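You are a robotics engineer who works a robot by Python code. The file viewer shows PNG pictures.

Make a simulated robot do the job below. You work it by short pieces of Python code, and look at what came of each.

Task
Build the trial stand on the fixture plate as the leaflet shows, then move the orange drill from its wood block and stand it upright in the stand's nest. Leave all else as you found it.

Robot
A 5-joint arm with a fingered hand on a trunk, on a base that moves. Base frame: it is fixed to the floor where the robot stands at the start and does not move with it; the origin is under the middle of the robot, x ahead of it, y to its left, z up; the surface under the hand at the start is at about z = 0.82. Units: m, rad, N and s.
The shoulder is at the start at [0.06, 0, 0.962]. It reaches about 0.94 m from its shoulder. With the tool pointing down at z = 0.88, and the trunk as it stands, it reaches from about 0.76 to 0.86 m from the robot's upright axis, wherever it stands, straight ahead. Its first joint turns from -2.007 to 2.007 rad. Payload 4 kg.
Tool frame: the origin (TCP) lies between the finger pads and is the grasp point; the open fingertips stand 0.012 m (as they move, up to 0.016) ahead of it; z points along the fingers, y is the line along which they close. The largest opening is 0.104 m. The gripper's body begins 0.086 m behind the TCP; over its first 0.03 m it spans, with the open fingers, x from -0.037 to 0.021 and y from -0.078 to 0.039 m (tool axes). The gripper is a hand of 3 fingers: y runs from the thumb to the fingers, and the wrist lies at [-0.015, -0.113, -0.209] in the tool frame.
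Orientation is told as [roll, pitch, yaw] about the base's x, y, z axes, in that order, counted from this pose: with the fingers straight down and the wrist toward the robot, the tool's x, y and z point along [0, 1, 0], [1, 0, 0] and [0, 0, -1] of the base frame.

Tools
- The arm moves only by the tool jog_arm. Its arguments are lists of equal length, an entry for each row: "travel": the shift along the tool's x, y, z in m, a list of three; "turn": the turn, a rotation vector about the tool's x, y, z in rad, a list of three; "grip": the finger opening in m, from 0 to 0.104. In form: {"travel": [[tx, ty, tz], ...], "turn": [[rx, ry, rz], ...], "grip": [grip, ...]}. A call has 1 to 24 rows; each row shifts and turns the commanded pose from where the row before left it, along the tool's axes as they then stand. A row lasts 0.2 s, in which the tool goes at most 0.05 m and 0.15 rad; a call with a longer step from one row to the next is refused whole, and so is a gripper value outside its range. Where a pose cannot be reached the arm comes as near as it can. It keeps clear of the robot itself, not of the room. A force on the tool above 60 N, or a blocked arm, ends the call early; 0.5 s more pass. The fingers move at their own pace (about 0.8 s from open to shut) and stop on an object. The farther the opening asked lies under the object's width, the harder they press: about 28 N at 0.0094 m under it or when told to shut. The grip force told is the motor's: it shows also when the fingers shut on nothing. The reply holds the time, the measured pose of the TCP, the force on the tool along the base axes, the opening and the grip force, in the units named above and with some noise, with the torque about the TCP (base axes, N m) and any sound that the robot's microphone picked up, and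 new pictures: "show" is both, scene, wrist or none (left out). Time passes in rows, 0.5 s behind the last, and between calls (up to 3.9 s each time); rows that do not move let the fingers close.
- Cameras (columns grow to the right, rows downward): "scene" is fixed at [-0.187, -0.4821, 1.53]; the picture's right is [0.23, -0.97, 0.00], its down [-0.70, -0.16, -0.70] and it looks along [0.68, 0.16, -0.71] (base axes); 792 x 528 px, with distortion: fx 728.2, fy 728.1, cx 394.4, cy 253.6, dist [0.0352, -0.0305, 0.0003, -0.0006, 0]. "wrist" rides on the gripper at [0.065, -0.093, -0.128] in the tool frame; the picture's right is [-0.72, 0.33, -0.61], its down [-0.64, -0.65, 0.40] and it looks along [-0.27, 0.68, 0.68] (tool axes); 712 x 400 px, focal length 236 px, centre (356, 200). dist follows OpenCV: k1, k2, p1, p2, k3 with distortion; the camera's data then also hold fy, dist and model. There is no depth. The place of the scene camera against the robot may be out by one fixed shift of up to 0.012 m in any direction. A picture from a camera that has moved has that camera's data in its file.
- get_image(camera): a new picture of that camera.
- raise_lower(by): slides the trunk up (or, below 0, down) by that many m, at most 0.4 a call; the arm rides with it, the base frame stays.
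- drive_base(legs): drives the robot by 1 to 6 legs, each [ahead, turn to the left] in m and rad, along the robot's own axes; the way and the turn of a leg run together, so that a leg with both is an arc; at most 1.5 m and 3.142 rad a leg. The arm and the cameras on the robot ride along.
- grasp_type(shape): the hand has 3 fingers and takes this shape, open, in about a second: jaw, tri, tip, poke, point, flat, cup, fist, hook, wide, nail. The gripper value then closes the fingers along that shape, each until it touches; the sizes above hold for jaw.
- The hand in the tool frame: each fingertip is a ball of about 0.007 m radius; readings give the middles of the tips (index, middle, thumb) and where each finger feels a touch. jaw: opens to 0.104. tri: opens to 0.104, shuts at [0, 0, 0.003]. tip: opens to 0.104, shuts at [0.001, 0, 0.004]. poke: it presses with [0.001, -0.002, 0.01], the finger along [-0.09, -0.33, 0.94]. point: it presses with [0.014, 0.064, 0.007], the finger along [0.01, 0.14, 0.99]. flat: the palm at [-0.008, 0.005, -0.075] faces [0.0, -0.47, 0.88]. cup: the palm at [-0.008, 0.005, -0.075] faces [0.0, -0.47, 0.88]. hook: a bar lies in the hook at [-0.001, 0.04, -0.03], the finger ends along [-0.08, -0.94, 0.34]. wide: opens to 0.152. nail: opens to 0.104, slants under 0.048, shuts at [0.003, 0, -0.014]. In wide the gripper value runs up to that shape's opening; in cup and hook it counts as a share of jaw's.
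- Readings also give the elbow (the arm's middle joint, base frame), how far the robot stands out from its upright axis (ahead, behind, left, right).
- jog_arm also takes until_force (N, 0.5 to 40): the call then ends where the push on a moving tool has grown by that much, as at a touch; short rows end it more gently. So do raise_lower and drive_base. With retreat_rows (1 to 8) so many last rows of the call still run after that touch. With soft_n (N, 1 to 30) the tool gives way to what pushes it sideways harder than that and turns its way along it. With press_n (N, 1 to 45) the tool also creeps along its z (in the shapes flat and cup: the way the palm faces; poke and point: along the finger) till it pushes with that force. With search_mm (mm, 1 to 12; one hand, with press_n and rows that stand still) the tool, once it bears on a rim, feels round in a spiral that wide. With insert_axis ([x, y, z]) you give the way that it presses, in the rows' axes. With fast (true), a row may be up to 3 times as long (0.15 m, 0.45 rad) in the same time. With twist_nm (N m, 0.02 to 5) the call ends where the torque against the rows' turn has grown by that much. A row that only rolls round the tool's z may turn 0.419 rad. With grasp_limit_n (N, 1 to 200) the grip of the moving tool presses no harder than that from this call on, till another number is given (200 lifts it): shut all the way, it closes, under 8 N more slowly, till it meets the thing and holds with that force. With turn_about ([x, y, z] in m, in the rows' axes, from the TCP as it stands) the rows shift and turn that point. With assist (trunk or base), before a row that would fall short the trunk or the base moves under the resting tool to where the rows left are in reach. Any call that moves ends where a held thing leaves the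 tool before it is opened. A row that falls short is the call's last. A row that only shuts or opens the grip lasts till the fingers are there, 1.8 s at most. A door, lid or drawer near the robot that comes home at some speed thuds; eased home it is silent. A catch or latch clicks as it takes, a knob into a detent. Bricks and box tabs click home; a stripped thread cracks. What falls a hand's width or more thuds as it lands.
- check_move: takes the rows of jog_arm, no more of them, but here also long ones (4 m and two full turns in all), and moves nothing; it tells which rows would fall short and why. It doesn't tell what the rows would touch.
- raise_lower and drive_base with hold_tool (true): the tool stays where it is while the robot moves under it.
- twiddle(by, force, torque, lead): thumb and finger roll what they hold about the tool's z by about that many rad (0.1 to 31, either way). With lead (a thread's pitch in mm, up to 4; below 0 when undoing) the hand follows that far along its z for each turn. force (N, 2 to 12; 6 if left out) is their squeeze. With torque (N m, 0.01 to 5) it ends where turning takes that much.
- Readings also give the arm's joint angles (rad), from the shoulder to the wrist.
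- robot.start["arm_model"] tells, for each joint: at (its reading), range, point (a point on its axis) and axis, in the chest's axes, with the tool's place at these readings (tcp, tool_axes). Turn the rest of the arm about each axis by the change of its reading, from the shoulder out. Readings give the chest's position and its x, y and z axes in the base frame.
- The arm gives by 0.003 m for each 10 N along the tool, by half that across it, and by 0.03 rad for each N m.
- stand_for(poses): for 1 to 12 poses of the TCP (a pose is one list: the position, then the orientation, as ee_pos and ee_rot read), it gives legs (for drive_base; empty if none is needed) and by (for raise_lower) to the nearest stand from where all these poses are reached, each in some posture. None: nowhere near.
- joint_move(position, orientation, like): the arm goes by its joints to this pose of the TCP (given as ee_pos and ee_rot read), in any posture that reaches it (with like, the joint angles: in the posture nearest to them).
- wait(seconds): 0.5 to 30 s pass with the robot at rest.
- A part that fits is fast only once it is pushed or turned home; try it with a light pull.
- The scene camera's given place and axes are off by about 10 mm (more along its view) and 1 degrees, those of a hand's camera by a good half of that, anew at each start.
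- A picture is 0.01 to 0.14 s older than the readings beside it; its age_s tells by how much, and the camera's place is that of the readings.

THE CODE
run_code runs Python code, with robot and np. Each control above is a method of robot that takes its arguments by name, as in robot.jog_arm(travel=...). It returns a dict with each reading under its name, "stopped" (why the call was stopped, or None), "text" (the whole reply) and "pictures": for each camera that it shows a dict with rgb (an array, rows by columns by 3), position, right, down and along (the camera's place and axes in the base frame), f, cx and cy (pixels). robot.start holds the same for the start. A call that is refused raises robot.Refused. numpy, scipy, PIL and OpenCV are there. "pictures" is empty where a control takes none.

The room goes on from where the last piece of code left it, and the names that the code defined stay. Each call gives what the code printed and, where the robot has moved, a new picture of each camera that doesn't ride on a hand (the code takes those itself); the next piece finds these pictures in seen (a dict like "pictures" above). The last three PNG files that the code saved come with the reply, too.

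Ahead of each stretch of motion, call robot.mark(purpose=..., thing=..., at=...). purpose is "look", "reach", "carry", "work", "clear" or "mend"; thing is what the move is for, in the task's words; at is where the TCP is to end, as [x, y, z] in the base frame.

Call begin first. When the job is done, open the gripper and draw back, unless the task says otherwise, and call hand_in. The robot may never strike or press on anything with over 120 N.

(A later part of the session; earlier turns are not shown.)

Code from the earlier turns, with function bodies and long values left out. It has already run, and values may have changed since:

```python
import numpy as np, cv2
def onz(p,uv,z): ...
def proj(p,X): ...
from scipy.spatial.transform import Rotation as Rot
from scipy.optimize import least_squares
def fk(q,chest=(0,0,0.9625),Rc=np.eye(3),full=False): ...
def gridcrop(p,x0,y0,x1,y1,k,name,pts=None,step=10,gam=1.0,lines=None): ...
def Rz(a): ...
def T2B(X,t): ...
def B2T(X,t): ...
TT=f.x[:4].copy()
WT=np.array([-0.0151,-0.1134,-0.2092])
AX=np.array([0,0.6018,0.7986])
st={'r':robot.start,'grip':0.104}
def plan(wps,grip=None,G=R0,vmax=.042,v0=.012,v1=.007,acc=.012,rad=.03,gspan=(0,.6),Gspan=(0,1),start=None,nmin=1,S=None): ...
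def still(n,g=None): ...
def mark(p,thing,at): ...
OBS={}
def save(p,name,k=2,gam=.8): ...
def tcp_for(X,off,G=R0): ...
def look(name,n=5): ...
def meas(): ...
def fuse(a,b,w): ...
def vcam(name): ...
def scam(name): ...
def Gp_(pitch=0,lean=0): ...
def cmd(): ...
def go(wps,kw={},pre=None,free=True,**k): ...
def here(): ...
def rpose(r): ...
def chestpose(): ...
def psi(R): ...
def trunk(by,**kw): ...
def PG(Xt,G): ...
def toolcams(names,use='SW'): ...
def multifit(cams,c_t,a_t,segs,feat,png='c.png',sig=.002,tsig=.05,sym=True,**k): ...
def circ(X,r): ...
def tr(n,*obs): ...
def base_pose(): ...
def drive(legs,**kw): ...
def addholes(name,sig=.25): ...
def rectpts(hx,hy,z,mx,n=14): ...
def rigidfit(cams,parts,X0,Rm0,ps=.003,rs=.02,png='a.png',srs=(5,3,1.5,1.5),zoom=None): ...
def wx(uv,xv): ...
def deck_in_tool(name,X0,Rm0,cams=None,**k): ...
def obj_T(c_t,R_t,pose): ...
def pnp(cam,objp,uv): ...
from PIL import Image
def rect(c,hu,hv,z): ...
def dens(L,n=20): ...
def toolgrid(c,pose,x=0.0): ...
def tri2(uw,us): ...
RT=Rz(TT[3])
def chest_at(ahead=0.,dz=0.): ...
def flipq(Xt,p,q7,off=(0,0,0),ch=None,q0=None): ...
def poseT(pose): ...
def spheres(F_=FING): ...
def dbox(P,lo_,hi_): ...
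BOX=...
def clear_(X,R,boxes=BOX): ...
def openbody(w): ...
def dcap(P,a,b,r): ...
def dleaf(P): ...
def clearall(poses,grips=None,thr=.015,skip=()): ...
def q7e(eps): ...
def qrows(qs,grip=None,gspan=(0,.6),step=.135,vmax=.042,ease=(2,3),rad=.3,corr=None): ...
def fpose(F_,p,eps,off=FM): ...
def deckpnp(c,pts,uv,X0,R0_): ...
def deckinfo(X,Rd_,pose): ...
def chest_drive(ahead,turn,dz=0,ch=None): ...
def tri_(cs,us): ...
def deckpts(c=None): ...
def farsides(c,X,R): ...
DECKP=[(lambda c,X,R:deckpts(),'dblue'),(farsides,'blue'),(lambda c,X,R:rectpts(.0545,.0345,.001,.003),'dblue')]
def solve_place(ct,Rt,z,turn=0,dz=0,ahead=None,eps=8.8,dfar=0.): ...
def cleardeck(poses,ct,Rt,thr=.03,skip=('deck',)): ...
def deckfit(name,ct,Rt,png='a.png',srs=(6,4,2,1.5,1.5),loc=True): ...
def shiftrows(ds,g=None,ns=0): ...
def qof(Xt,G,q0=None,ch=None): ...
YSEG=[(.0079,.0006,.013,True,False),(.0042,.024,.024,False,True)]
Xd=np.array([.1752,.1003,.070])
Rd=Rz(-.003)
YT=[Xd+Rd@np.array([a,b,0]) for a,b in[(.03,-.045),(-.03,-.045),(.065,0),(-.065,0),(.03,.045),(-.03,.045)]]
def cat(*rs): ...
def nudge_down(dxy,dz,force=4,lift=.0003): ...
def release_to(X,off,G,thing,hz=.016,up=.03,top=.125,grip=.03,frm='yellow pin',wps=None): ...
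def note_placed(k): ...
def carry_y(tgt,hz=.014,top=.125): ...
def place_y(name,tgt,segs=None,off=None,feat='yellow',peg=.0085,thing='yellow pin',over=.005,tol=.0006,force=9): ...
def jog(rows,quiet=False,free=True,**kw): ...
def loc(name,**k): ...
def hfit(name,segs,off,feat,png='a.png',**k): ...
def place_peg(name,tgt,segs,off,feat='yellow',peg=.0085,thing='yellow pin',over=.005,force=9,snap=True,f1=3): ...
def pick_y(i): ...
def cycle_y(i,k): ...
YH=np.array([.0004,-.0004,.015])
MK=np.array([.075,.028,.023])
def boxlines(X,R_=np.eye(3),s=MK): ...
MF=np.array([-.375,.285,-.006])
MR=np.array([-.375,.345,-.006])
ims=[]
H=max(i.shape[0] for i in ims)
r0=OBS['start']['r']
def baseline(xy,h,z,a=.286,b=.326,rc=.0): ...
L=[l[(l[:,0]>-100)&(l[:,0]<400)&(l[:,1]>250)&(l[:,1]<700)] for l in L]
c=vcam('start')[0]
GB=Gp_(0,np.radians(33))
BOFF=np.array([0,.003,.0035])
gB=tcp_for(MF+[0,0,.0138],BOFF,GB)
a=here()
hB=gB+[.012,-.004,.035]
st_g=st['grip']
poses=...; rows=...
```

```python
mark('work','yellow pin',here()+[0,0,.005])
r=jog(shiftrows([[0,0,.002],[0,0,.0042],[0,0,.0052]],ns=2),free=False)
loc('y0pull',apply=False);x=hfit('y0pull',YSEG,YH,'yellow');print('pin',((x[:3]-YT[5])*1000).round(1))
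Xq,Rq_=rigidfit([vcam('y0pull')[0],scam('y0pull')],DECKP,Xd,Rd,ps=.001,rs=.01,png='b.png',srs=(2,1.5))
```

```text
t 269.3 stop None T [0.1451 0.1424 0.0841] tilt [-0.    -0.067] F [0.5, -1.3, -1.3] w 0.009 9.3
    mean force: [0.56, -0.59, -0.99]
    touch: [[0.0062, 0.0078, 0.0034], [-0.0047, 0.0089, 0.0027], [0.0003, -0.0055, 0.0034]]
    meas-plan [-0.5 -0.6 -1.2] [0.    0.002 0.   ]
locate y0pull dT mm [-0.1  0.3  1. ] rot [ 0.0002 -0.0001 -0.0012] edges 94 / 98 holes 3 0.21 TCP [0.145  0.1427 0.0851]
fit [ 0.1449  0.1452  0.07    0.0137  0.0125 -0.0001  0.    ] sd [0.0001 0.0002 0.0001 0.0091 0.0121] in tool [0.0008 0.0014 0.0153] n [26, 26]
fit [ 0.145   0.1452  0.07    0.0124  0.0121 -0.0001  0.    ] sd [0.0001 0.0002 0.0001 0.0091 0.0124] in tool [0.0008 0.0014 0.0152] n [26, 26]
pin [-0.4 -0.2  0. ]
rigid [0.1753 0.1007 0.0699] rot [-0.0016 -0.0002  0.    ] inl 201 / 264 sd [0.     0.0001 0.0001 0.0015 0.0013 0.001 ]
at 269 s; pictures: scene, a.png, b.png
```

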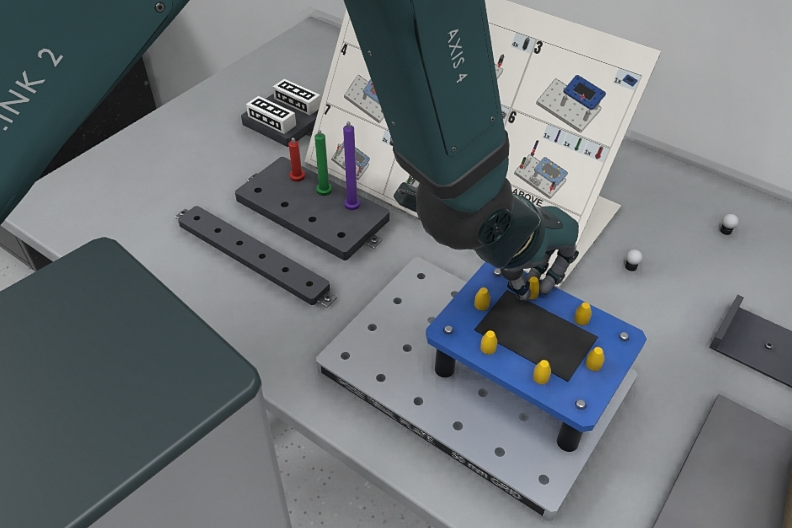

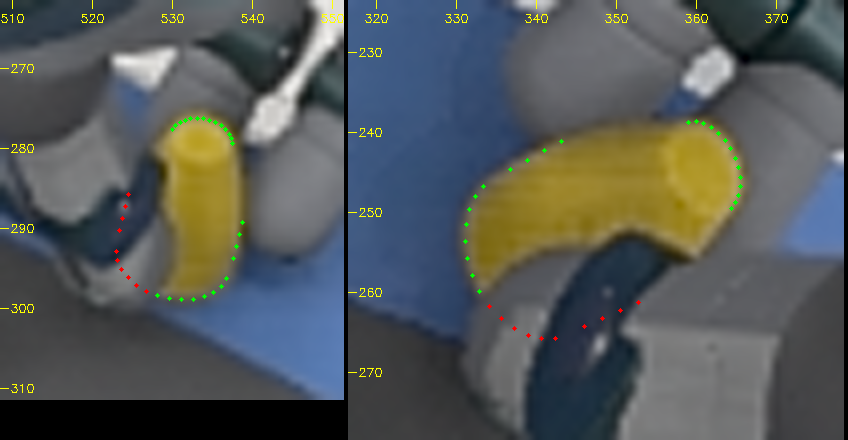

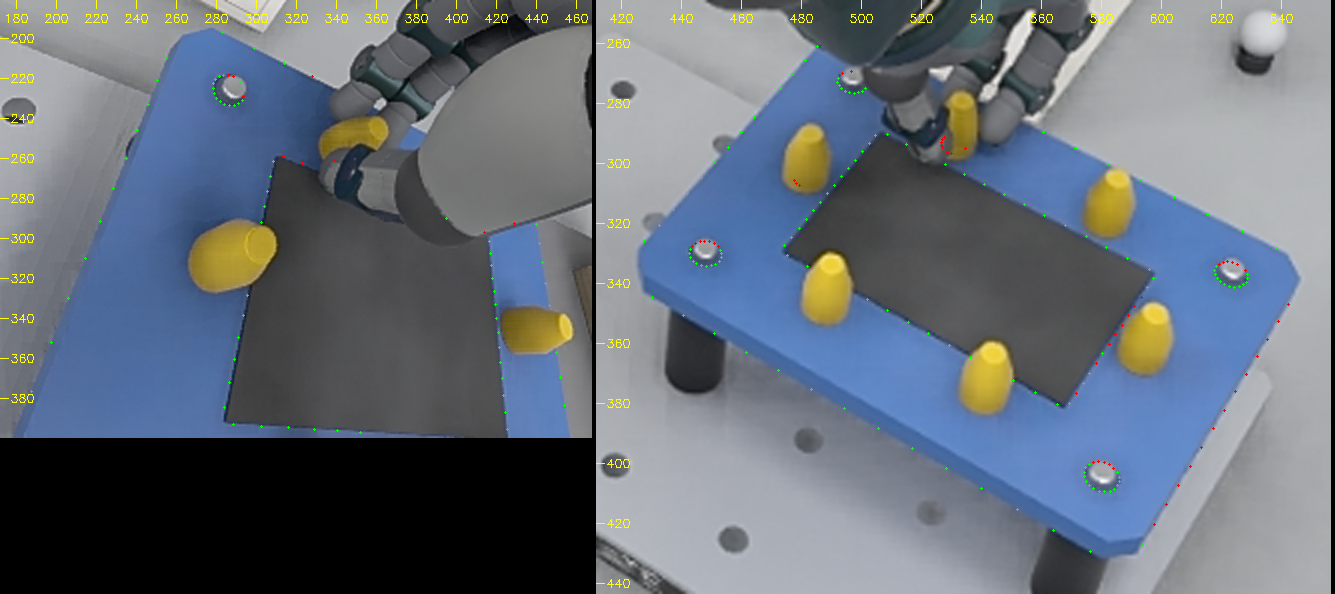

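```python
GB=Gp_(0,np.radians(31));BOFF=np.array([0,.0025,.0035])
gB=tcp_for(MF+[0,0,.0138],BOFF,GB);hB=gB+[.006,-.002,.032]
a=here();mark('clear','yellow pin',a+[0,0,.04])
r=jog(still(1,.028),quiet=True,free=False);st['cmd']=(fuse(cmd(),meas(),.3)[0],cmd()[1])
mark('reach','marker block',gB)
r=go([a+[0,0,.055],[-.05,.08,.15],[-.33,.11,.14],[-.372,.24,.085],hB],G=GB,grip=.042,rad=.05,Gspan=(.15,.85),gspan=(.1,.7))
loc('b0',png='b.png')
ims=[]
for c in(scam('b0'),vcam('b0')[0]):
    L=[proj(c,l) for X in(MF,MR) for l in boxlines(X)];uv=np.vstack(L);H_,W_=c['rgb'].shape[:2]
    lo_=np.clip(uv.min(0)-15,0,None).astype(int);hi_=np.minimum(uv.max(0)+15,[W_,H_]).astype(int);k=int(900/(hi_-lo_).max())
    ims.append(gridcrop(c,*lo_,*hi_,k,None,lines=L))
H=max(i.shape[0] for i in ims);Image.fromarray(np.hstack([np.pad(i,((0,H-i.shape[0]),(0,4),(0,0))) for i in ims])).save('a.png')
```

```text
t 275.1 stop None T [-0.3677  0.2796  0.0444] tilt [0.541 0.002] F [0.3, 0.1, 0.2] w 0.0414 0.1
    meas-plan [-0.2 -0.8  1.8] [ 0.002  0.002 -0.   ]
locate b0 dT mm [0. 0. 0.] rot [0. 0. 0.] edges 0 / 0 holes 0  TCP [-0.3677  0.2796  0.0444]
at 275 s; pictures: scene, b.png, a.png
```

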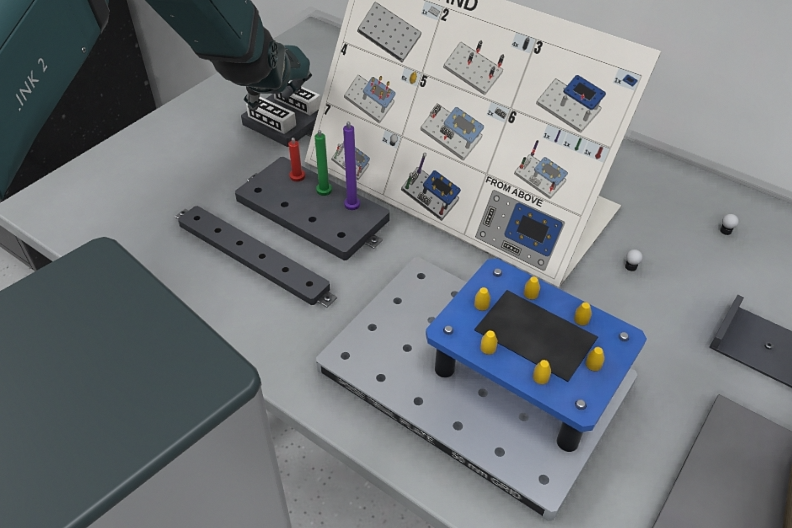

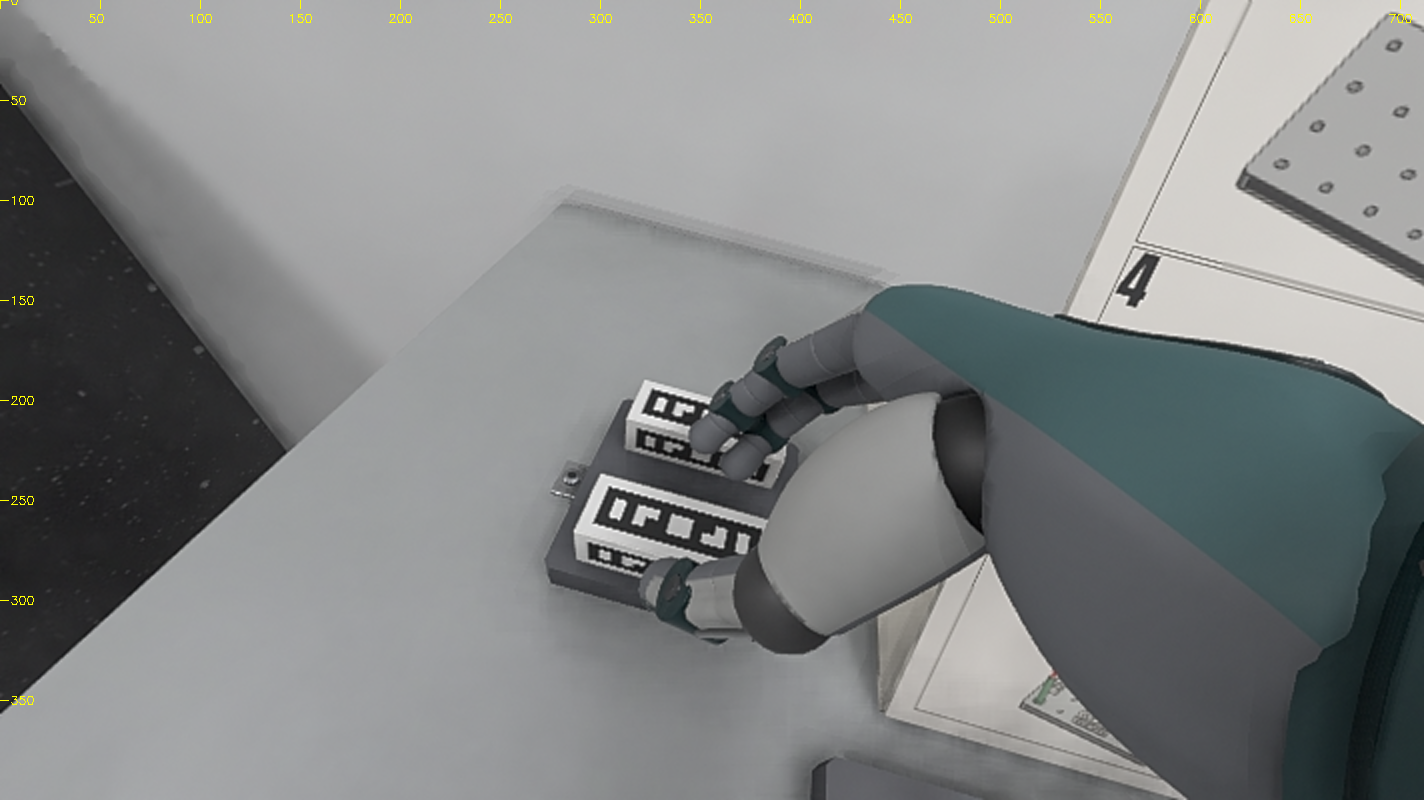

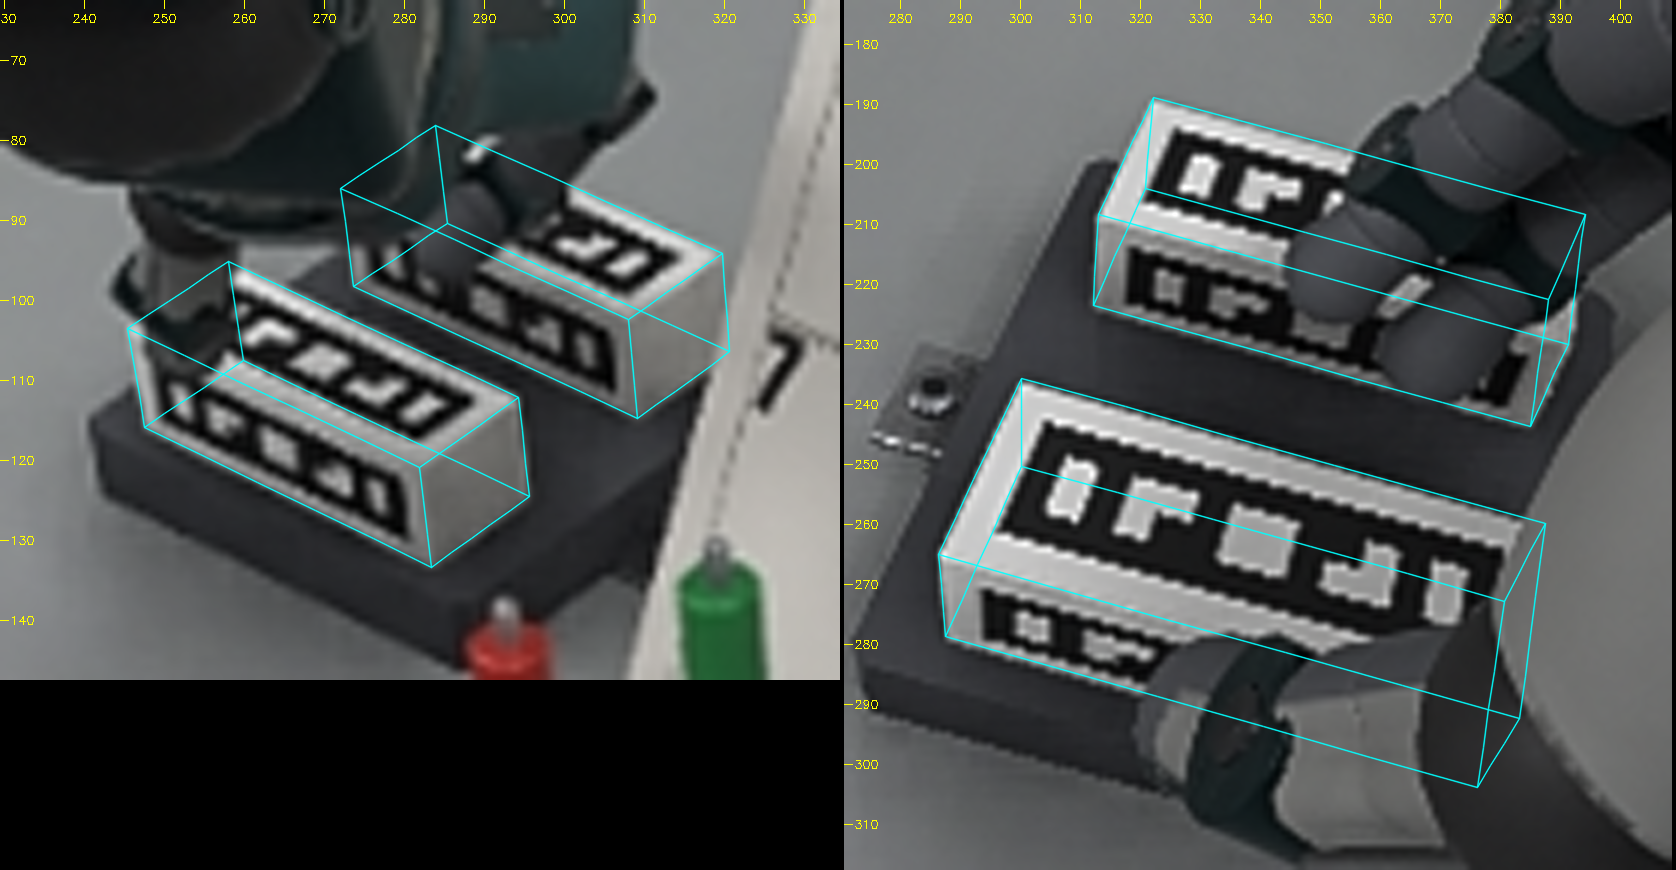

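```python
def facewarp(c,O,e1,e2,n1,n2,ppm=10000):
    a=(np.arange(int(n1*ppm))+.5)/ppm-n1/2;b=(np.arange(int(n2*ppm))+.5)/ppm-n2/2;A_,B_=np.meshgrid(a,-b)
    uv=proj(c,(np.array(O)+A_[...,None]*np.array(e1)+B_[...,None]*np.array(e2)).reshape(-1,3)).reshape(*A_.shape,2).astype(np.float32)
    return np.clip(cv2.remap(c['rgb'].astype(np.float32),uv[...,0],uv[...,1],cv2.INTER_CUBIC),0,255).astype(np.uint8)
ims=[facewarp(vcam('b0')[0],MF+[0,0,.023],[1,0,0],[0,1,0],.09,.04),facewarp(scam('y0bp'),MF+[0,0,.023],[1,0,0],[0,1,0],.09,.04),facewarp(vcam('b0')[0],MR+[0,-.014,.0115],[1,0,0],[0,0,1],.09,.04),facewarp(scam('y0bp'),MF+[0,-.014,.0115],[1,0,0],[0,0,1],.09,.04)]
for im in ims:
    for k in range(0,901,50): cv2.line(im,(k,0),(k,10),(255,0,0),1)
    for k in range(0,401,50): cv2.line(im,(0,k),(10,k),(255,0,0),1)
Image.fromarray(np.vstack([np.hstack(ims[:2]),np.hstack(ims[2:])])).save('a.png')
```

```text
at 275 s; pictures: a.png
```

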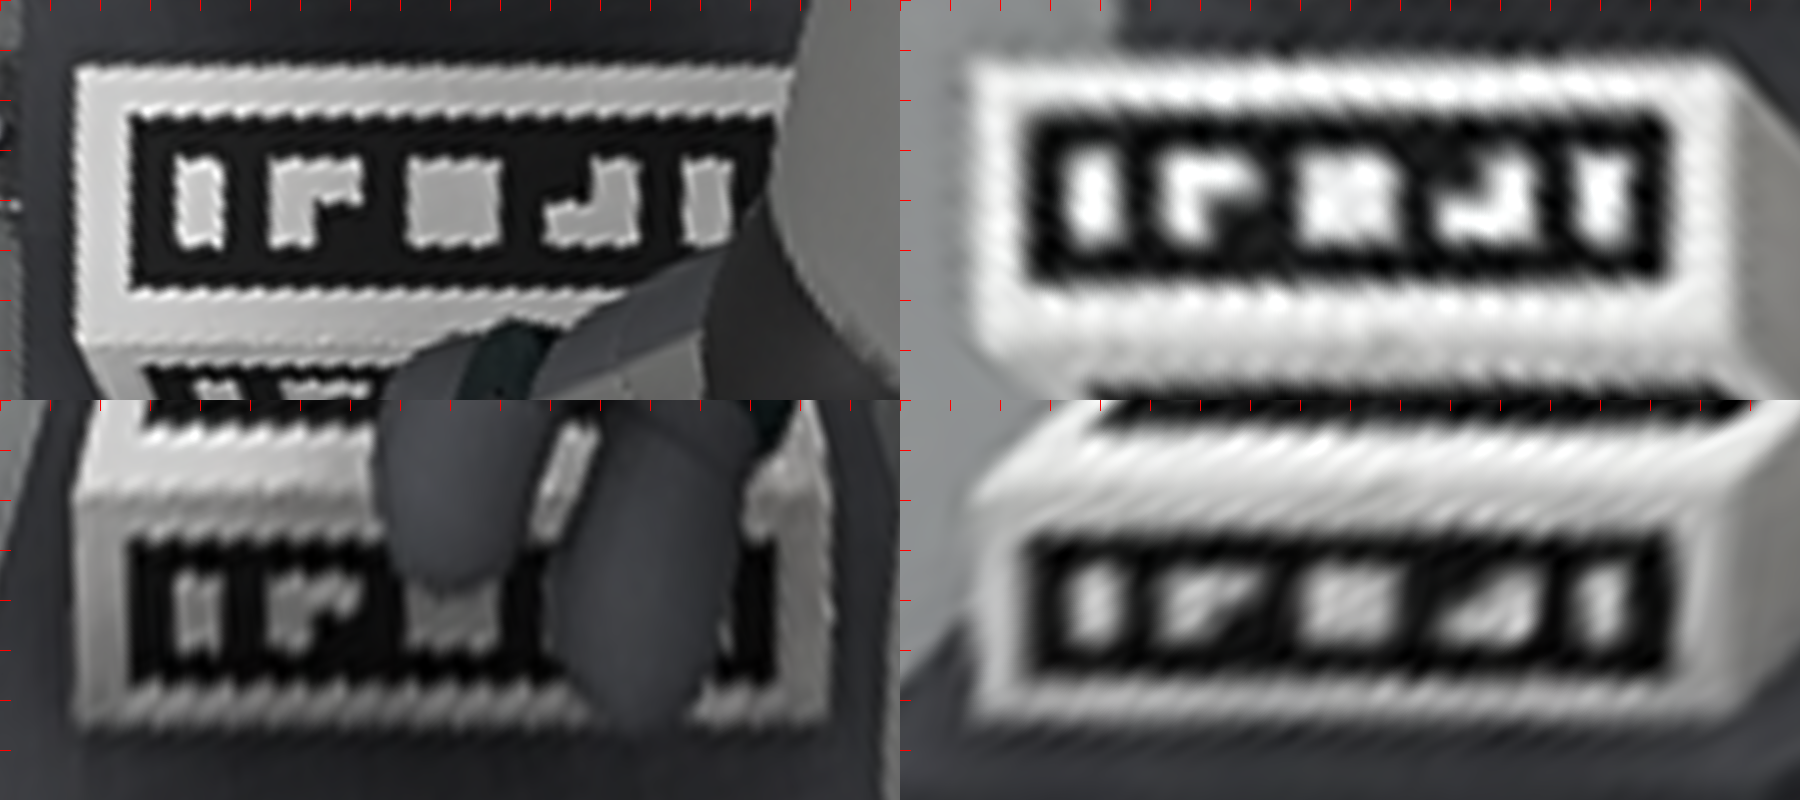

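```python
PAT=np.ones((6,16),bool);PAT[1:5,1:15]=False
for cc in(1,3,4,6,7,10,12): PAT[2,cc+1]=True
for cc in(1,3,6,7,9,10,12): PAT[3,cc+1]=True
def patedges(O,e1,e2,cw,chh):
    P=[];T_=[];N=[];O,e1,e2=map(np.array,(O,e1,e2))
    for i in range(6):
        for j in range(16):
            if PAT[i,j]: continue
            ctr=O+e1*(j-7.5)*cw+e2*(2.5-i)*chh
            for di,dj,n,t,h,l in((0,1,e1,e2,cw,chh),(0,-1,-e1,e2,cw,chh),(-1,0,e2,e1,chh,cw),(1,0,-e2,e1,chh,cw)):
                if PAT[i+di,j+dj]:
                    for s in(-.17,.17): P.append(ctr+n*h/2+t*l*s);T_.append(t);N.append(n)
    return np.array(P,float),np.array(T_,float),np.array(N,float)
MH=.0225;MK=np.array([.0756,.028,MH])
FACES=[(patedges([0,0,MH],[1,0,0],[0,1,0],.0046,.00435),[0,0,1]),(patedges([0,-.014,.0111],[1,0,0],[0,0,1],.0046,.0036),[0,-1,0]),(patedges([0,.014,.0111],[-1,0,0],[0,0,1],.0046,.0036),[0,1,0])]
def occluded(c,W_,pose,w):
    """points hidden by the hand"""
    if pose is None: return np.zeros(len(W_),bool)
    X,R=poseT(pose);o=np.array(c['position']);d=W_-o;L=np.linalg.norm(d,axis=1);d=d/L[:,None];m=np.zeros(len(W_),bool)
    for k,(P,r) in openbody(w).items():
        if k=='c' and np.linalg.norm(o-X)<.25: continue
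        S=X+P@R.T-o;t=d@S.T;dist=np.sqrt(np.maximum((S*S).sum(1)[None]-t*t,0));m|=((dist<r[None]+.001)&(t<L[:,None])&(t>0)).any(1)
    return m
def mkparts(pose=None,w=.03):
    def fn(c,X,R):
        out=[[],[],[]]
        for (p,t,n),nf in FACES:
            v=c['position']-X-R@p.mean(0)
            if v@(R@np.array(nf))/np.linalg.norm(v)<.28: continue
            k=~occluded(c,X+p@R.T,pose,w)
            for a,b in zip(out,(p,t,n)): a+=list(b[k])
        return tuple(np.array(a).reshape(-1,3) for a in out)
    return [(fn,'dark')]
def mkfit(name,X0,R0_,use='WS',srs=(1.5,1.2,1.),png='a.png',ps=.002,rs=.03,extra=()):
    w,pose=vcam(name);cams=[c for c,n in((w,'W'),(scam(name),'S')) if n in use]+list(extra)
    return rigidfit(cams,mkparts(pose,OBS[name]['r']['gripper_width']),X0,R0_,ps=ps,rs=rs,png=png,srs=srs)
XF,RF=mkfit('b0',MF,np.eye(3),use='W',rs=.005);XR,RR_=mkfit('b0',MR,np.eye(3),use='W',rs=.005,png='b.png')
XF2,_=rigidfit([scam('y0pull')],mkparts(),MF,np.eye(3),ps=.001,rs=.003,png='c.png',srs=(1.2,1))
```

```text
rigid [-0.3746  0.284  -0.0049] rot [-0.0144 -0.0011  0.0023] inl 179 / 179 sd [0.0001 0.0002 0.0003 0.0074 0.0046 0.0033]
rigid [-0.3747  0.3434 -0.0046] rot [-0.0005  0.0016 -0.001 ] inl 143 / 143 sd [0.0001 0.0004 0.0004 0.0047 0.0048 0.0041]
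rigid [-0.3648  0.2757  0.004 ] rot [ 0.0002 -0.0039 -0.0015] inl 284 / 285 sd [0.0029 0.0026 0.0026 0.0028 0.0045 0.0035]
at 275 s; pictures: a.png, b.png, c.png
```

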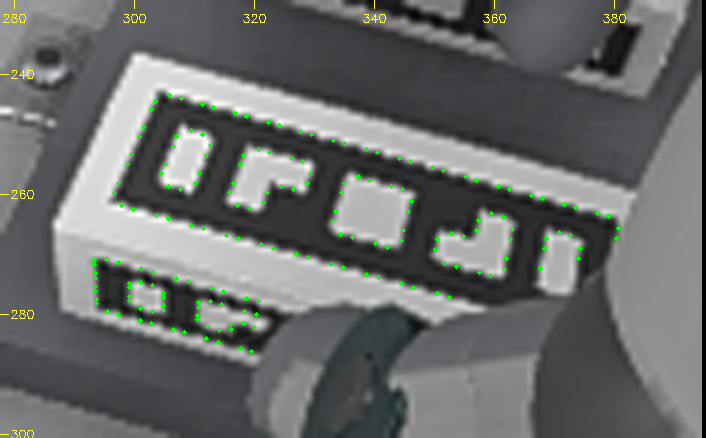

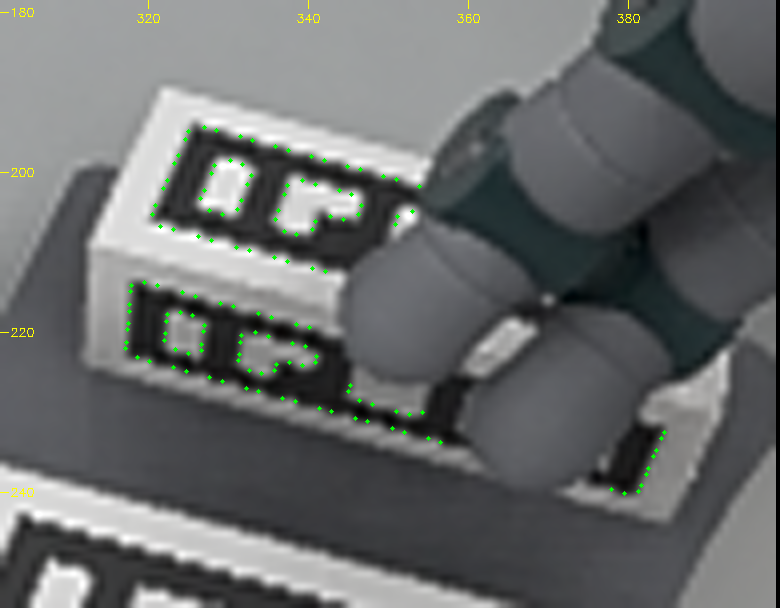

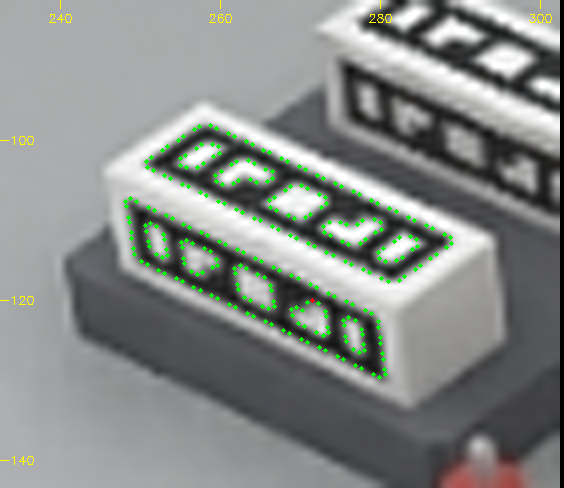

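```python
FACES=[(patedges([0,0,MH],[1,0,0],[0,1,0],.00465,.0044),[0,0,1]),(patedges([0,-.014,.0111],[1,0,0],[0,0,1],.00465,.00363),[0,-1,0]),(patedges([0,.014,.0111],[-1,0,0],[0,0,1],.00465,.00363),[0,1,0])]
XF,RF=mkfit('b0',MF,np.eye(3),use='W',rs=.005)
gB=tcp_for(XF+[0,0,.0138],BOFF,GB);mark('reach','marker block',gB)
rows,poses=plan([gB+[.002,0,.016],gB],G=GB,grip=.042,start=cmd(),rad=.006,vmax=.012,v0=.008,v1=.004,acc=.006)
r=jog(cat(rows,still(2,.012)),grasp_limit_n=14);print(r['fingertips'],r['ft_torque'])
look('b1',3);X1,R1=mkfit('b1',XF,RF,use='W',srs=(2.5,1.5,1.2))
```

```text
rigid [-0.3746  0.2847 -0.0065] rot [-0.0248 -0.0013  0.0034] inl 176 / 179 sd [0.0001 0.0002 0.0003 0.0076 0.0049 0.0036]
t 277.5 stop None T [-0.3731  0.2836  0.0111] tilt [0.544 0.   ] F [4.3, -1.1, 1.8] w 0.0231 14.3
    mean force: [2.46, -0.65, 0.83]
    touch: [[0.0084, 0.013, 0.0041], [-0.0095, 0.015, 0.0038], [0.0005, -0.0135, 0.0024]]
    meas-plan [0.1 1.6 0.8] [ 0.003 -0.001 -0.005]
[[0.009, 0.0184, 0.0042], [-0.0095, 0.0199, 0.004], [0.0, -0.0192, 0.0032]] [0.0, -0.06, 0.07]
rigid [-0.3743  0.2835 -0.0052] rot [-0.006  -0.0012  0.0038] inl 153 / 167 sd [0.0002 0.0003 0.0003 0.0069 0.0112 0.0076]
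at 278 s; pictures: scene, a.png
```

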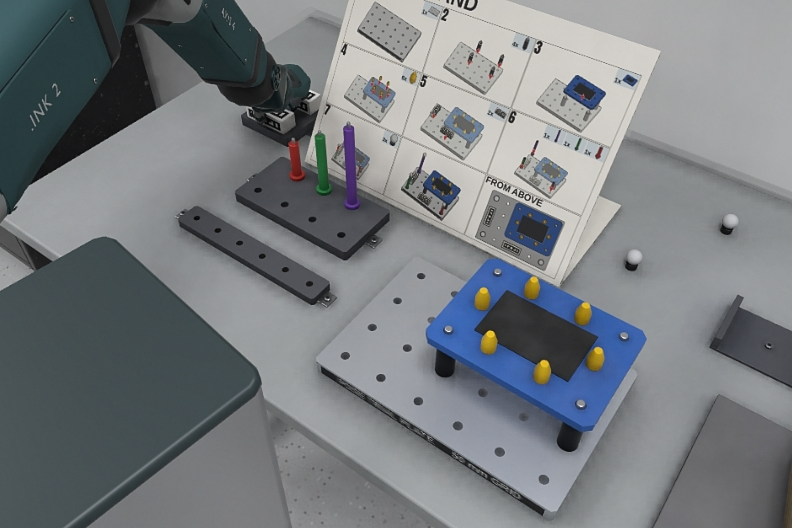

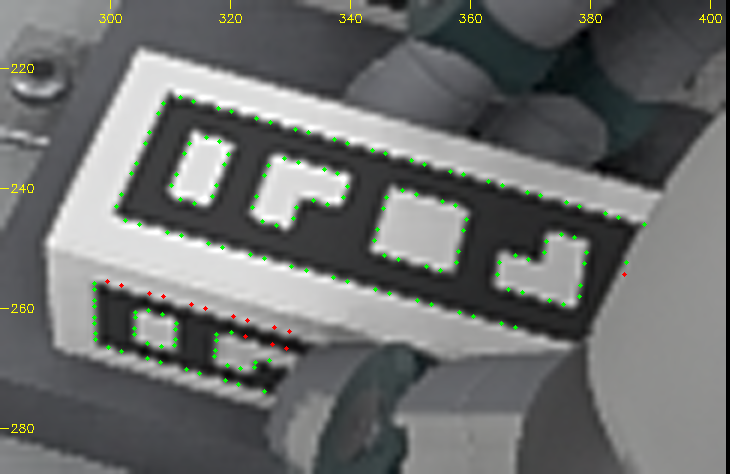

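```python
mark('carry','marker block',here()+[0,0,.05]);del BOX['mF']
r=jog(shiftrows([[0,.001,.001],[0,.0014,.004],[0,.0014,.008],[0,.0014,.013],[0,.0014,.018]]),free=False,until_force=9);print(r['ft_torque'])
assert not r['stopped'];st['cmd']=(fuse(cmd(),meas(),.3)[0],cmd()[1])
a=here();r=go([a+[0,0,.03],[-.385,.2,.1],[-.38,.1,.19]],G=GB,rad=.04,v0=.02);print(r['fingertips'])
look('b2',3);P,R=vcam('b1')[1];ctB,RtB=R.T@(T2B(X1,TT)-P),R.T@RT@R1
Xg,Rg=obj_T(ctB,RtB,vcam('b2')[1]);c=vcam('b2')[0]
gridcrop(c,280,190,410,300,7,'a.png',lines=[proj(c,l) for l in boxlines(Xg,Rg,MK)]);save(c,'b.png')
```

```text
t 279.0 stop None T [-0.3725  0.284   0.0286] tilt [0.543 0.001] F [0.5, 0.2, -0.4] w 0.0228 13.8
    touch: [[0.0074, 0.0132, 0.0038], [-0.0088, 0.0137, 0.0027], [0.0006, -0.0146, 0.0026]]
    meas-plan [0.6 0.6 0.3] [ 0.002 -0.    -0.005]
[0.0, -0.01, -0.01]
t 281.5 stop None T [-0.3798  0.0998  0.1898] tilt [ 0.543 -0.003] F [-0.4, 0.1, -0.3] w 0.022 13.8
    touch: [[0.0081, 0.0129, 0.0045], [-0.0093, 0.0149, 0.0044], [0.0002, -0.014, 0.0032]]
    meas-plan [ 0.3 -0.3 -0.3] [ 0.001 -0.004 -0.001]
[[0.0088, 0.0171, 0.0039], [-0.0093, 0.019, 0.0032], [-0.0013, -0.0198, 0.0029]]
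at 281 s; pictures: scene, a.png, b.png
```

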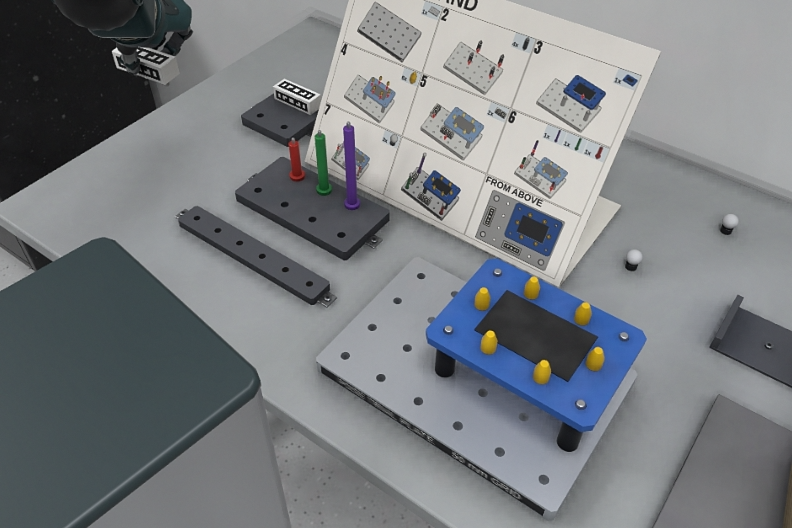

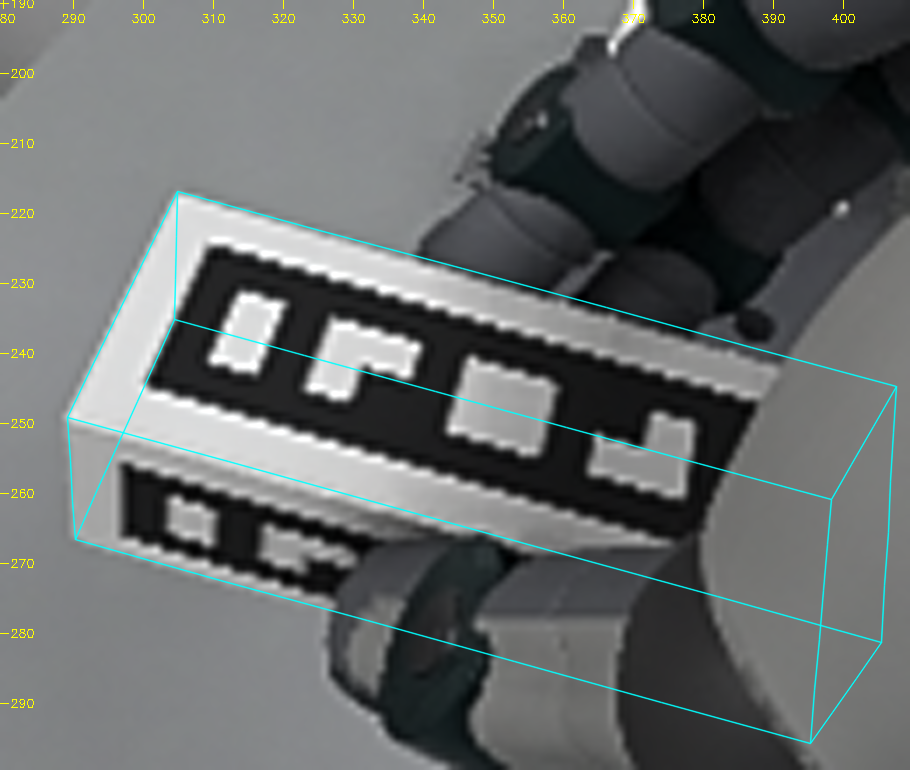

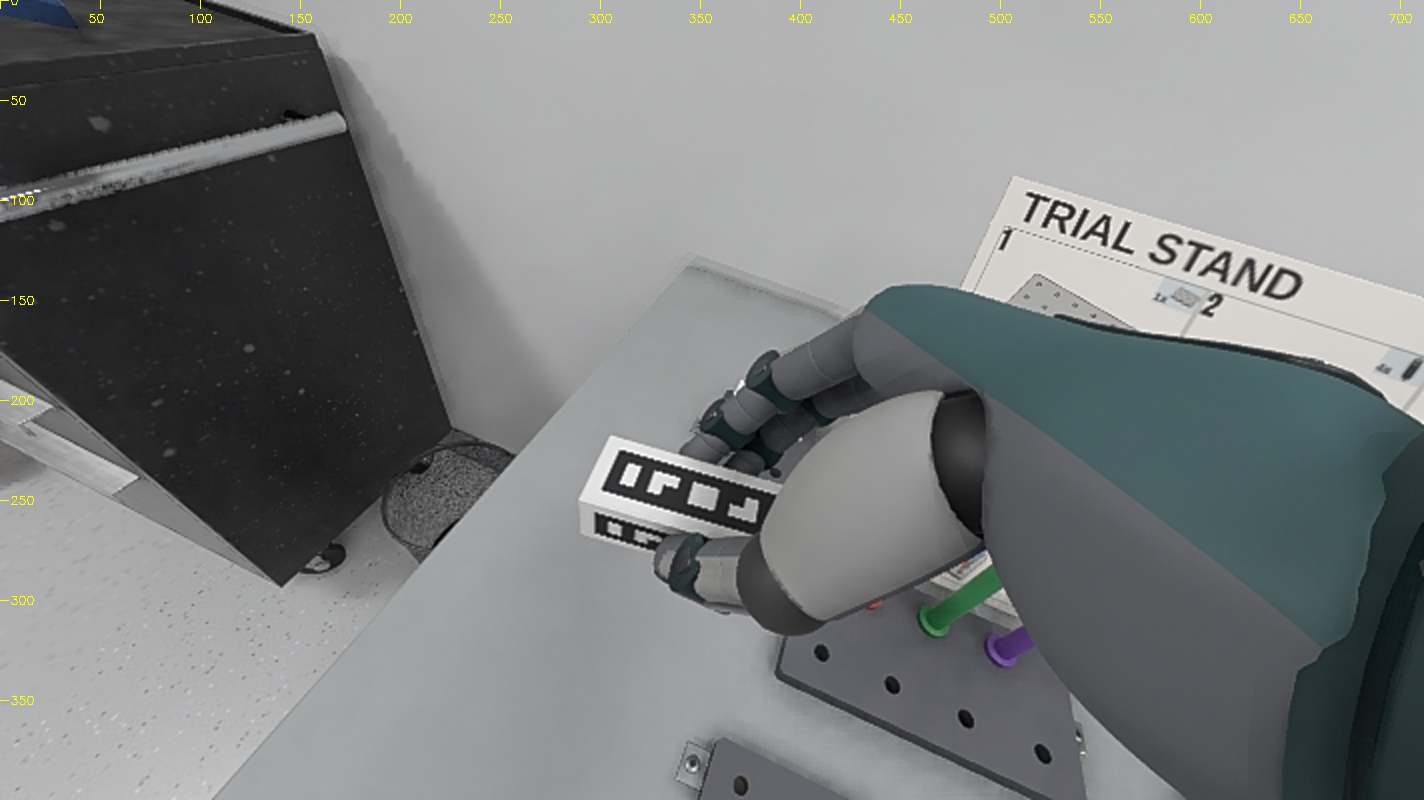

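```python
X2,R2=mkfit('b2',Xg,Rg,use='W',srs=(2,1.5,1.2));P,R=vcam('b2')[1];ctB,RtB=R.T@(T2B(X2,TT)-P),R.T@RT@R2;print(ctB,R2[:,2])
def chest_T(xy,h,z):
    return T2B([xy[0],xy[1],z],TT),RT@Rz(np.radians(h)+np.pi/2)
def pose_for(ct,Rt,X,Ro):
    R=RT@Ro@Rt.T;return T2B(X,TT)-R@ct,R
def stand_of(pose,wr):
    """shoulder (T) for which the pose is reachable with the wrist wr away"""
    P,R=pose;W_=B2T(P+R@WT,TT);a=RT.T@R@AX;a=a[:2]/np.linalg.norm(a[:2]);return W_[:2]-a*wr,np.degrees(np.arctan2(-a[0],a[1])),W_
for tl in(0,2,3):
    Ro=Rot.from_rotvec([np.radians(tl),0,0]).as_matrix()@Rz(-np.pi/2);print(tl,stand_of(pose_for(ctB,RtB,[0,.075,0],Ro),.665))
def simlegs(legs,x0=None,n=20):
    xy,h=base_pose() if x0 is None else x0;xy=np.array(xy,float);h=np.radians(h);out=[]
    for a,t in legs:
        for k in range(n):
            hm=h+t/n/2;xy=xy+a/n*np.array([-np.sin(hm),np.cos(hm)]);h+=t/n;out.append((xy.copy(),np.degrees(h)))
    return out
OBST=dict(leg=np.array([[-.541,-.034],[-.5,-.034],[-.541,.005],[-.541,.3],[-.5,.005]]),cab=np.array([[-1.14,.13],[-1.14,.3],[-1.3,.11],[-1.5,.11]]),bin=np.array([[-.92+.13*np.cos(t),.37+.13*np.sin(t)] for t in np.linspace(0,6.28,24)]),leg2=np.array([[.75,-.034],[.79,-.034],[.87,-.034]]))
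def baseclear(path):
    o={}
    for xy,h in path:
        h=np.radians(h);f=np.array([-np.sin(h),np.cos(h)]);l=np.array([-np.cos(h),-np.sin(h)])
        for k,p in OBST.items():
            d=np.hypot(np.maximum(np.abs((p-xy)@f)-.286,0),np.maximum(np.abs((p-xy)@l)-.326,0)).min();o[k]=round(float(min(o.get(k,9),d)),3)
    return o
def solve_legs(tmpl,x0,xy,h,start=None,w=None):
    def res(x):
        e,hh=simlegs(tmpl(x),start,8)[-1];return np.r_[(e-xy)*100,(hh-h)*.5,(x-x0)*.02]
    f=least_squares(res,x0);return [[float(a),float(b)] for a,b in tmpl(f.x)]
print(base_pose(),chest_T(*base_pose(),0)[1].round(3),chestpose()[1].round(3))
```

```text
rigid [-0.3812  0.0989  0.1733] rot [-0.0053  0.0082  0.1477] inl 152 / 165 sd [0.0003 0.0003 0.0003 0.0065 0.0114 0.0078]
[-0.0073 -0.0009  0.0149] [0.0078 0.0059 1.    ]
0 (array([-0.7216, -0.331 ]), np.float64(-63.19260557787456), array([-0.128 , -0.0311,  0.1878]))
2 (array([-0.7128, -0.3542]), np.float64(-61.566843668106664), array([-0.128 , -0.0376,  0.184 ]))
3 (array([-0.7084, -0.3654]), np.float64(-60.782792856577835), array([-0.128 , -0.0408,  0.182 ]))
(array([ 0.0626, -0.3782]), np.float64(82.19112471928368)) [[ 0.507 -0.862  0.   ]
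 [ 0.862  0.507  0.   ]
 [ 0.     0.     1.   ]] [[ 0.507 -0.862  0.   ]
 [ 0.862  0.507  0.   ]
 [ 0.     0.     1.   ]]
at 281 s; pictures: a.png
```

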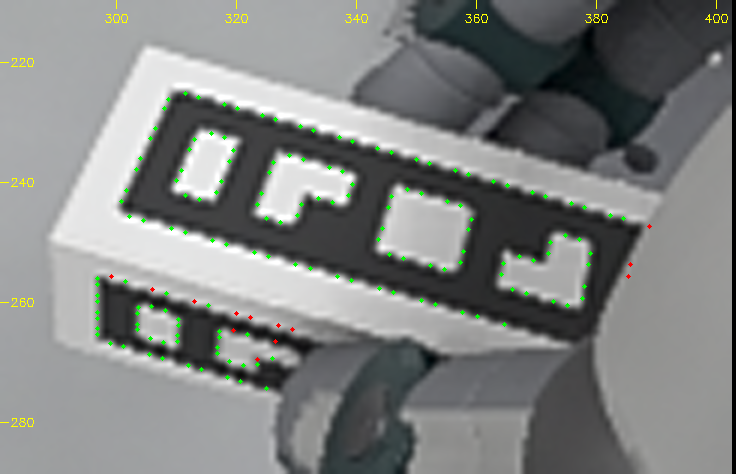

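```python
RoB=Rot.from_rotvec(np.radians([2.2,2.2,0])).as_matrix()@Rz(-np.pi/2);shB,alB,WB=stand_of(pose_for(ctB,RtB,[0,.075,0],RoB),.662);print(shB,alB,WB)
hB_=alB+110.5;axB=shB-.06*np.array([-np.sin(np.radians(hB_)),np.cos(np.radians(hB_))]);print(axB,hB_,baseclear([(axB,hB_)]))
d_=np.array([-np.sin(np.radians(hB_)),np.cos(np.radians(hB_))])
legsB=solve_legs(lambda x:[[x[0],x[1]],[x[2],0],[x[3],x[4]]],np.array([.15,.45,.3,.22,-1.0]),axB-.10*d_,hB_);print(np.round(legsB,3))
path=simlegs(legsB+[[.10,0]]);print(baseclear(path));q=np.array(st['r']['joint angles'])
for xy,h in path[::6]: print(xy.round(3),round(h),B2T(fk(q,*chest_T(xy,h,.399))[0],TT).round(2))
```

```text
[-0.6963 -0.3656] -60.370459522109826 [-0.1208 -0.0383  0.1884]
[-0.6502 -0.4041] 50.129540477890174 {'leg': 0.028, 'cab': 0.432, 'bin': 0.299, 'leg2': 1.018}
[[ 0.15   0.472]
 [ 0.327  0.   ]
 [ 0.191 -1.032]]
{'leg': 0.028, 'cab': 0.432, 'bin': 0.299, 'leg2': 0.378}
[ 0.055 -0.377] 84 [-0.4   0.09  0.19]
[ 0.01  -0.375] 92 [-0.5   0.02  0.19]
[-0.035 -0.38 ] 100 [-0.6  -0.06  0.19]
[-0.079 -0.391] 108 [-0.68 -0.15  0.19]
[-0.163 -0.42 ] 109 [-0.77 -0.2   0.19]
[-0.255 -0.452] 109 [-0.87 -0.23  0.19]
[-0.348 -0.485] 109 [-0.96 -0.26  0.19]
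[-0.422 -0.508] 100 [-0.99 -0.19  0.19]
[-0.479 -0.51 ] 83 [-0.92 -0.03  0.19]
[-0.533 -0.494] 65 [-0.81  0.09  0.19]
[-0.577 -0.465] 50 [-0.7   0.18  0.19]
[-0.6   -0.446] 50 [-0.72  0.19  0.19]
[-0.623 -0.427] 50 [-0.74  0.21  0.19]
[-0.646 -0.407] 50 [-0.77  0.23  0.19]
at 281 s; pictures: none, as the robot has not moved
```

```python
mark('carry','marker block',[0,.075,.05])
L1=legsB[:2]+[[legsB[2][0]*.7,legsB[2][1]*.7]];print(simlegs(L1)[-1])
r=drive(L1);print(r['fingertips'])
look('b3',3);c=scam('b3');xy=r['robot x, y, heading']
L=[proj(c,baseline(xy[:2],xy[2],z,rc=.01)) for z in(.05,.25)]
L=[l[(l[:,0]>-100)&(l[:,0]<400)&(l[:,1]>200)&(l[:,1]<700)] for l in L]
gridcrop(c,0,200,300,528,3,'a.png',lines=L,gam=.7,step=20);save(vcam('b3')[0],'b.png')
```

```text
(array([-0.5245, -0.4975]), np.float64(67.86727947830818))
t 287.0 stop None T [-0.8327  0.0732  0.1908] tilt [ 0.543 -0.002] F [1.1, 0.3, 0.7] w 0.0222 13.7
    touch: [[0.0076, 0.013, 0.0037], [-0.0089, 0.0149, 0.0033], [0.0002, -0.0143, 0.0034]]
base (array([-0.5208, -0.4986]), np.float64(67.90469438169846)) shoulder [-0.5764 -0.476   0.3991]
[[0.0088, 0.0171, 0.0039], [-0.0093, 0.019, 0.0032], [-0.0013, -0.0198, 0.0029]]
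at 287 s; pictures: scene, a.png, b.png
```

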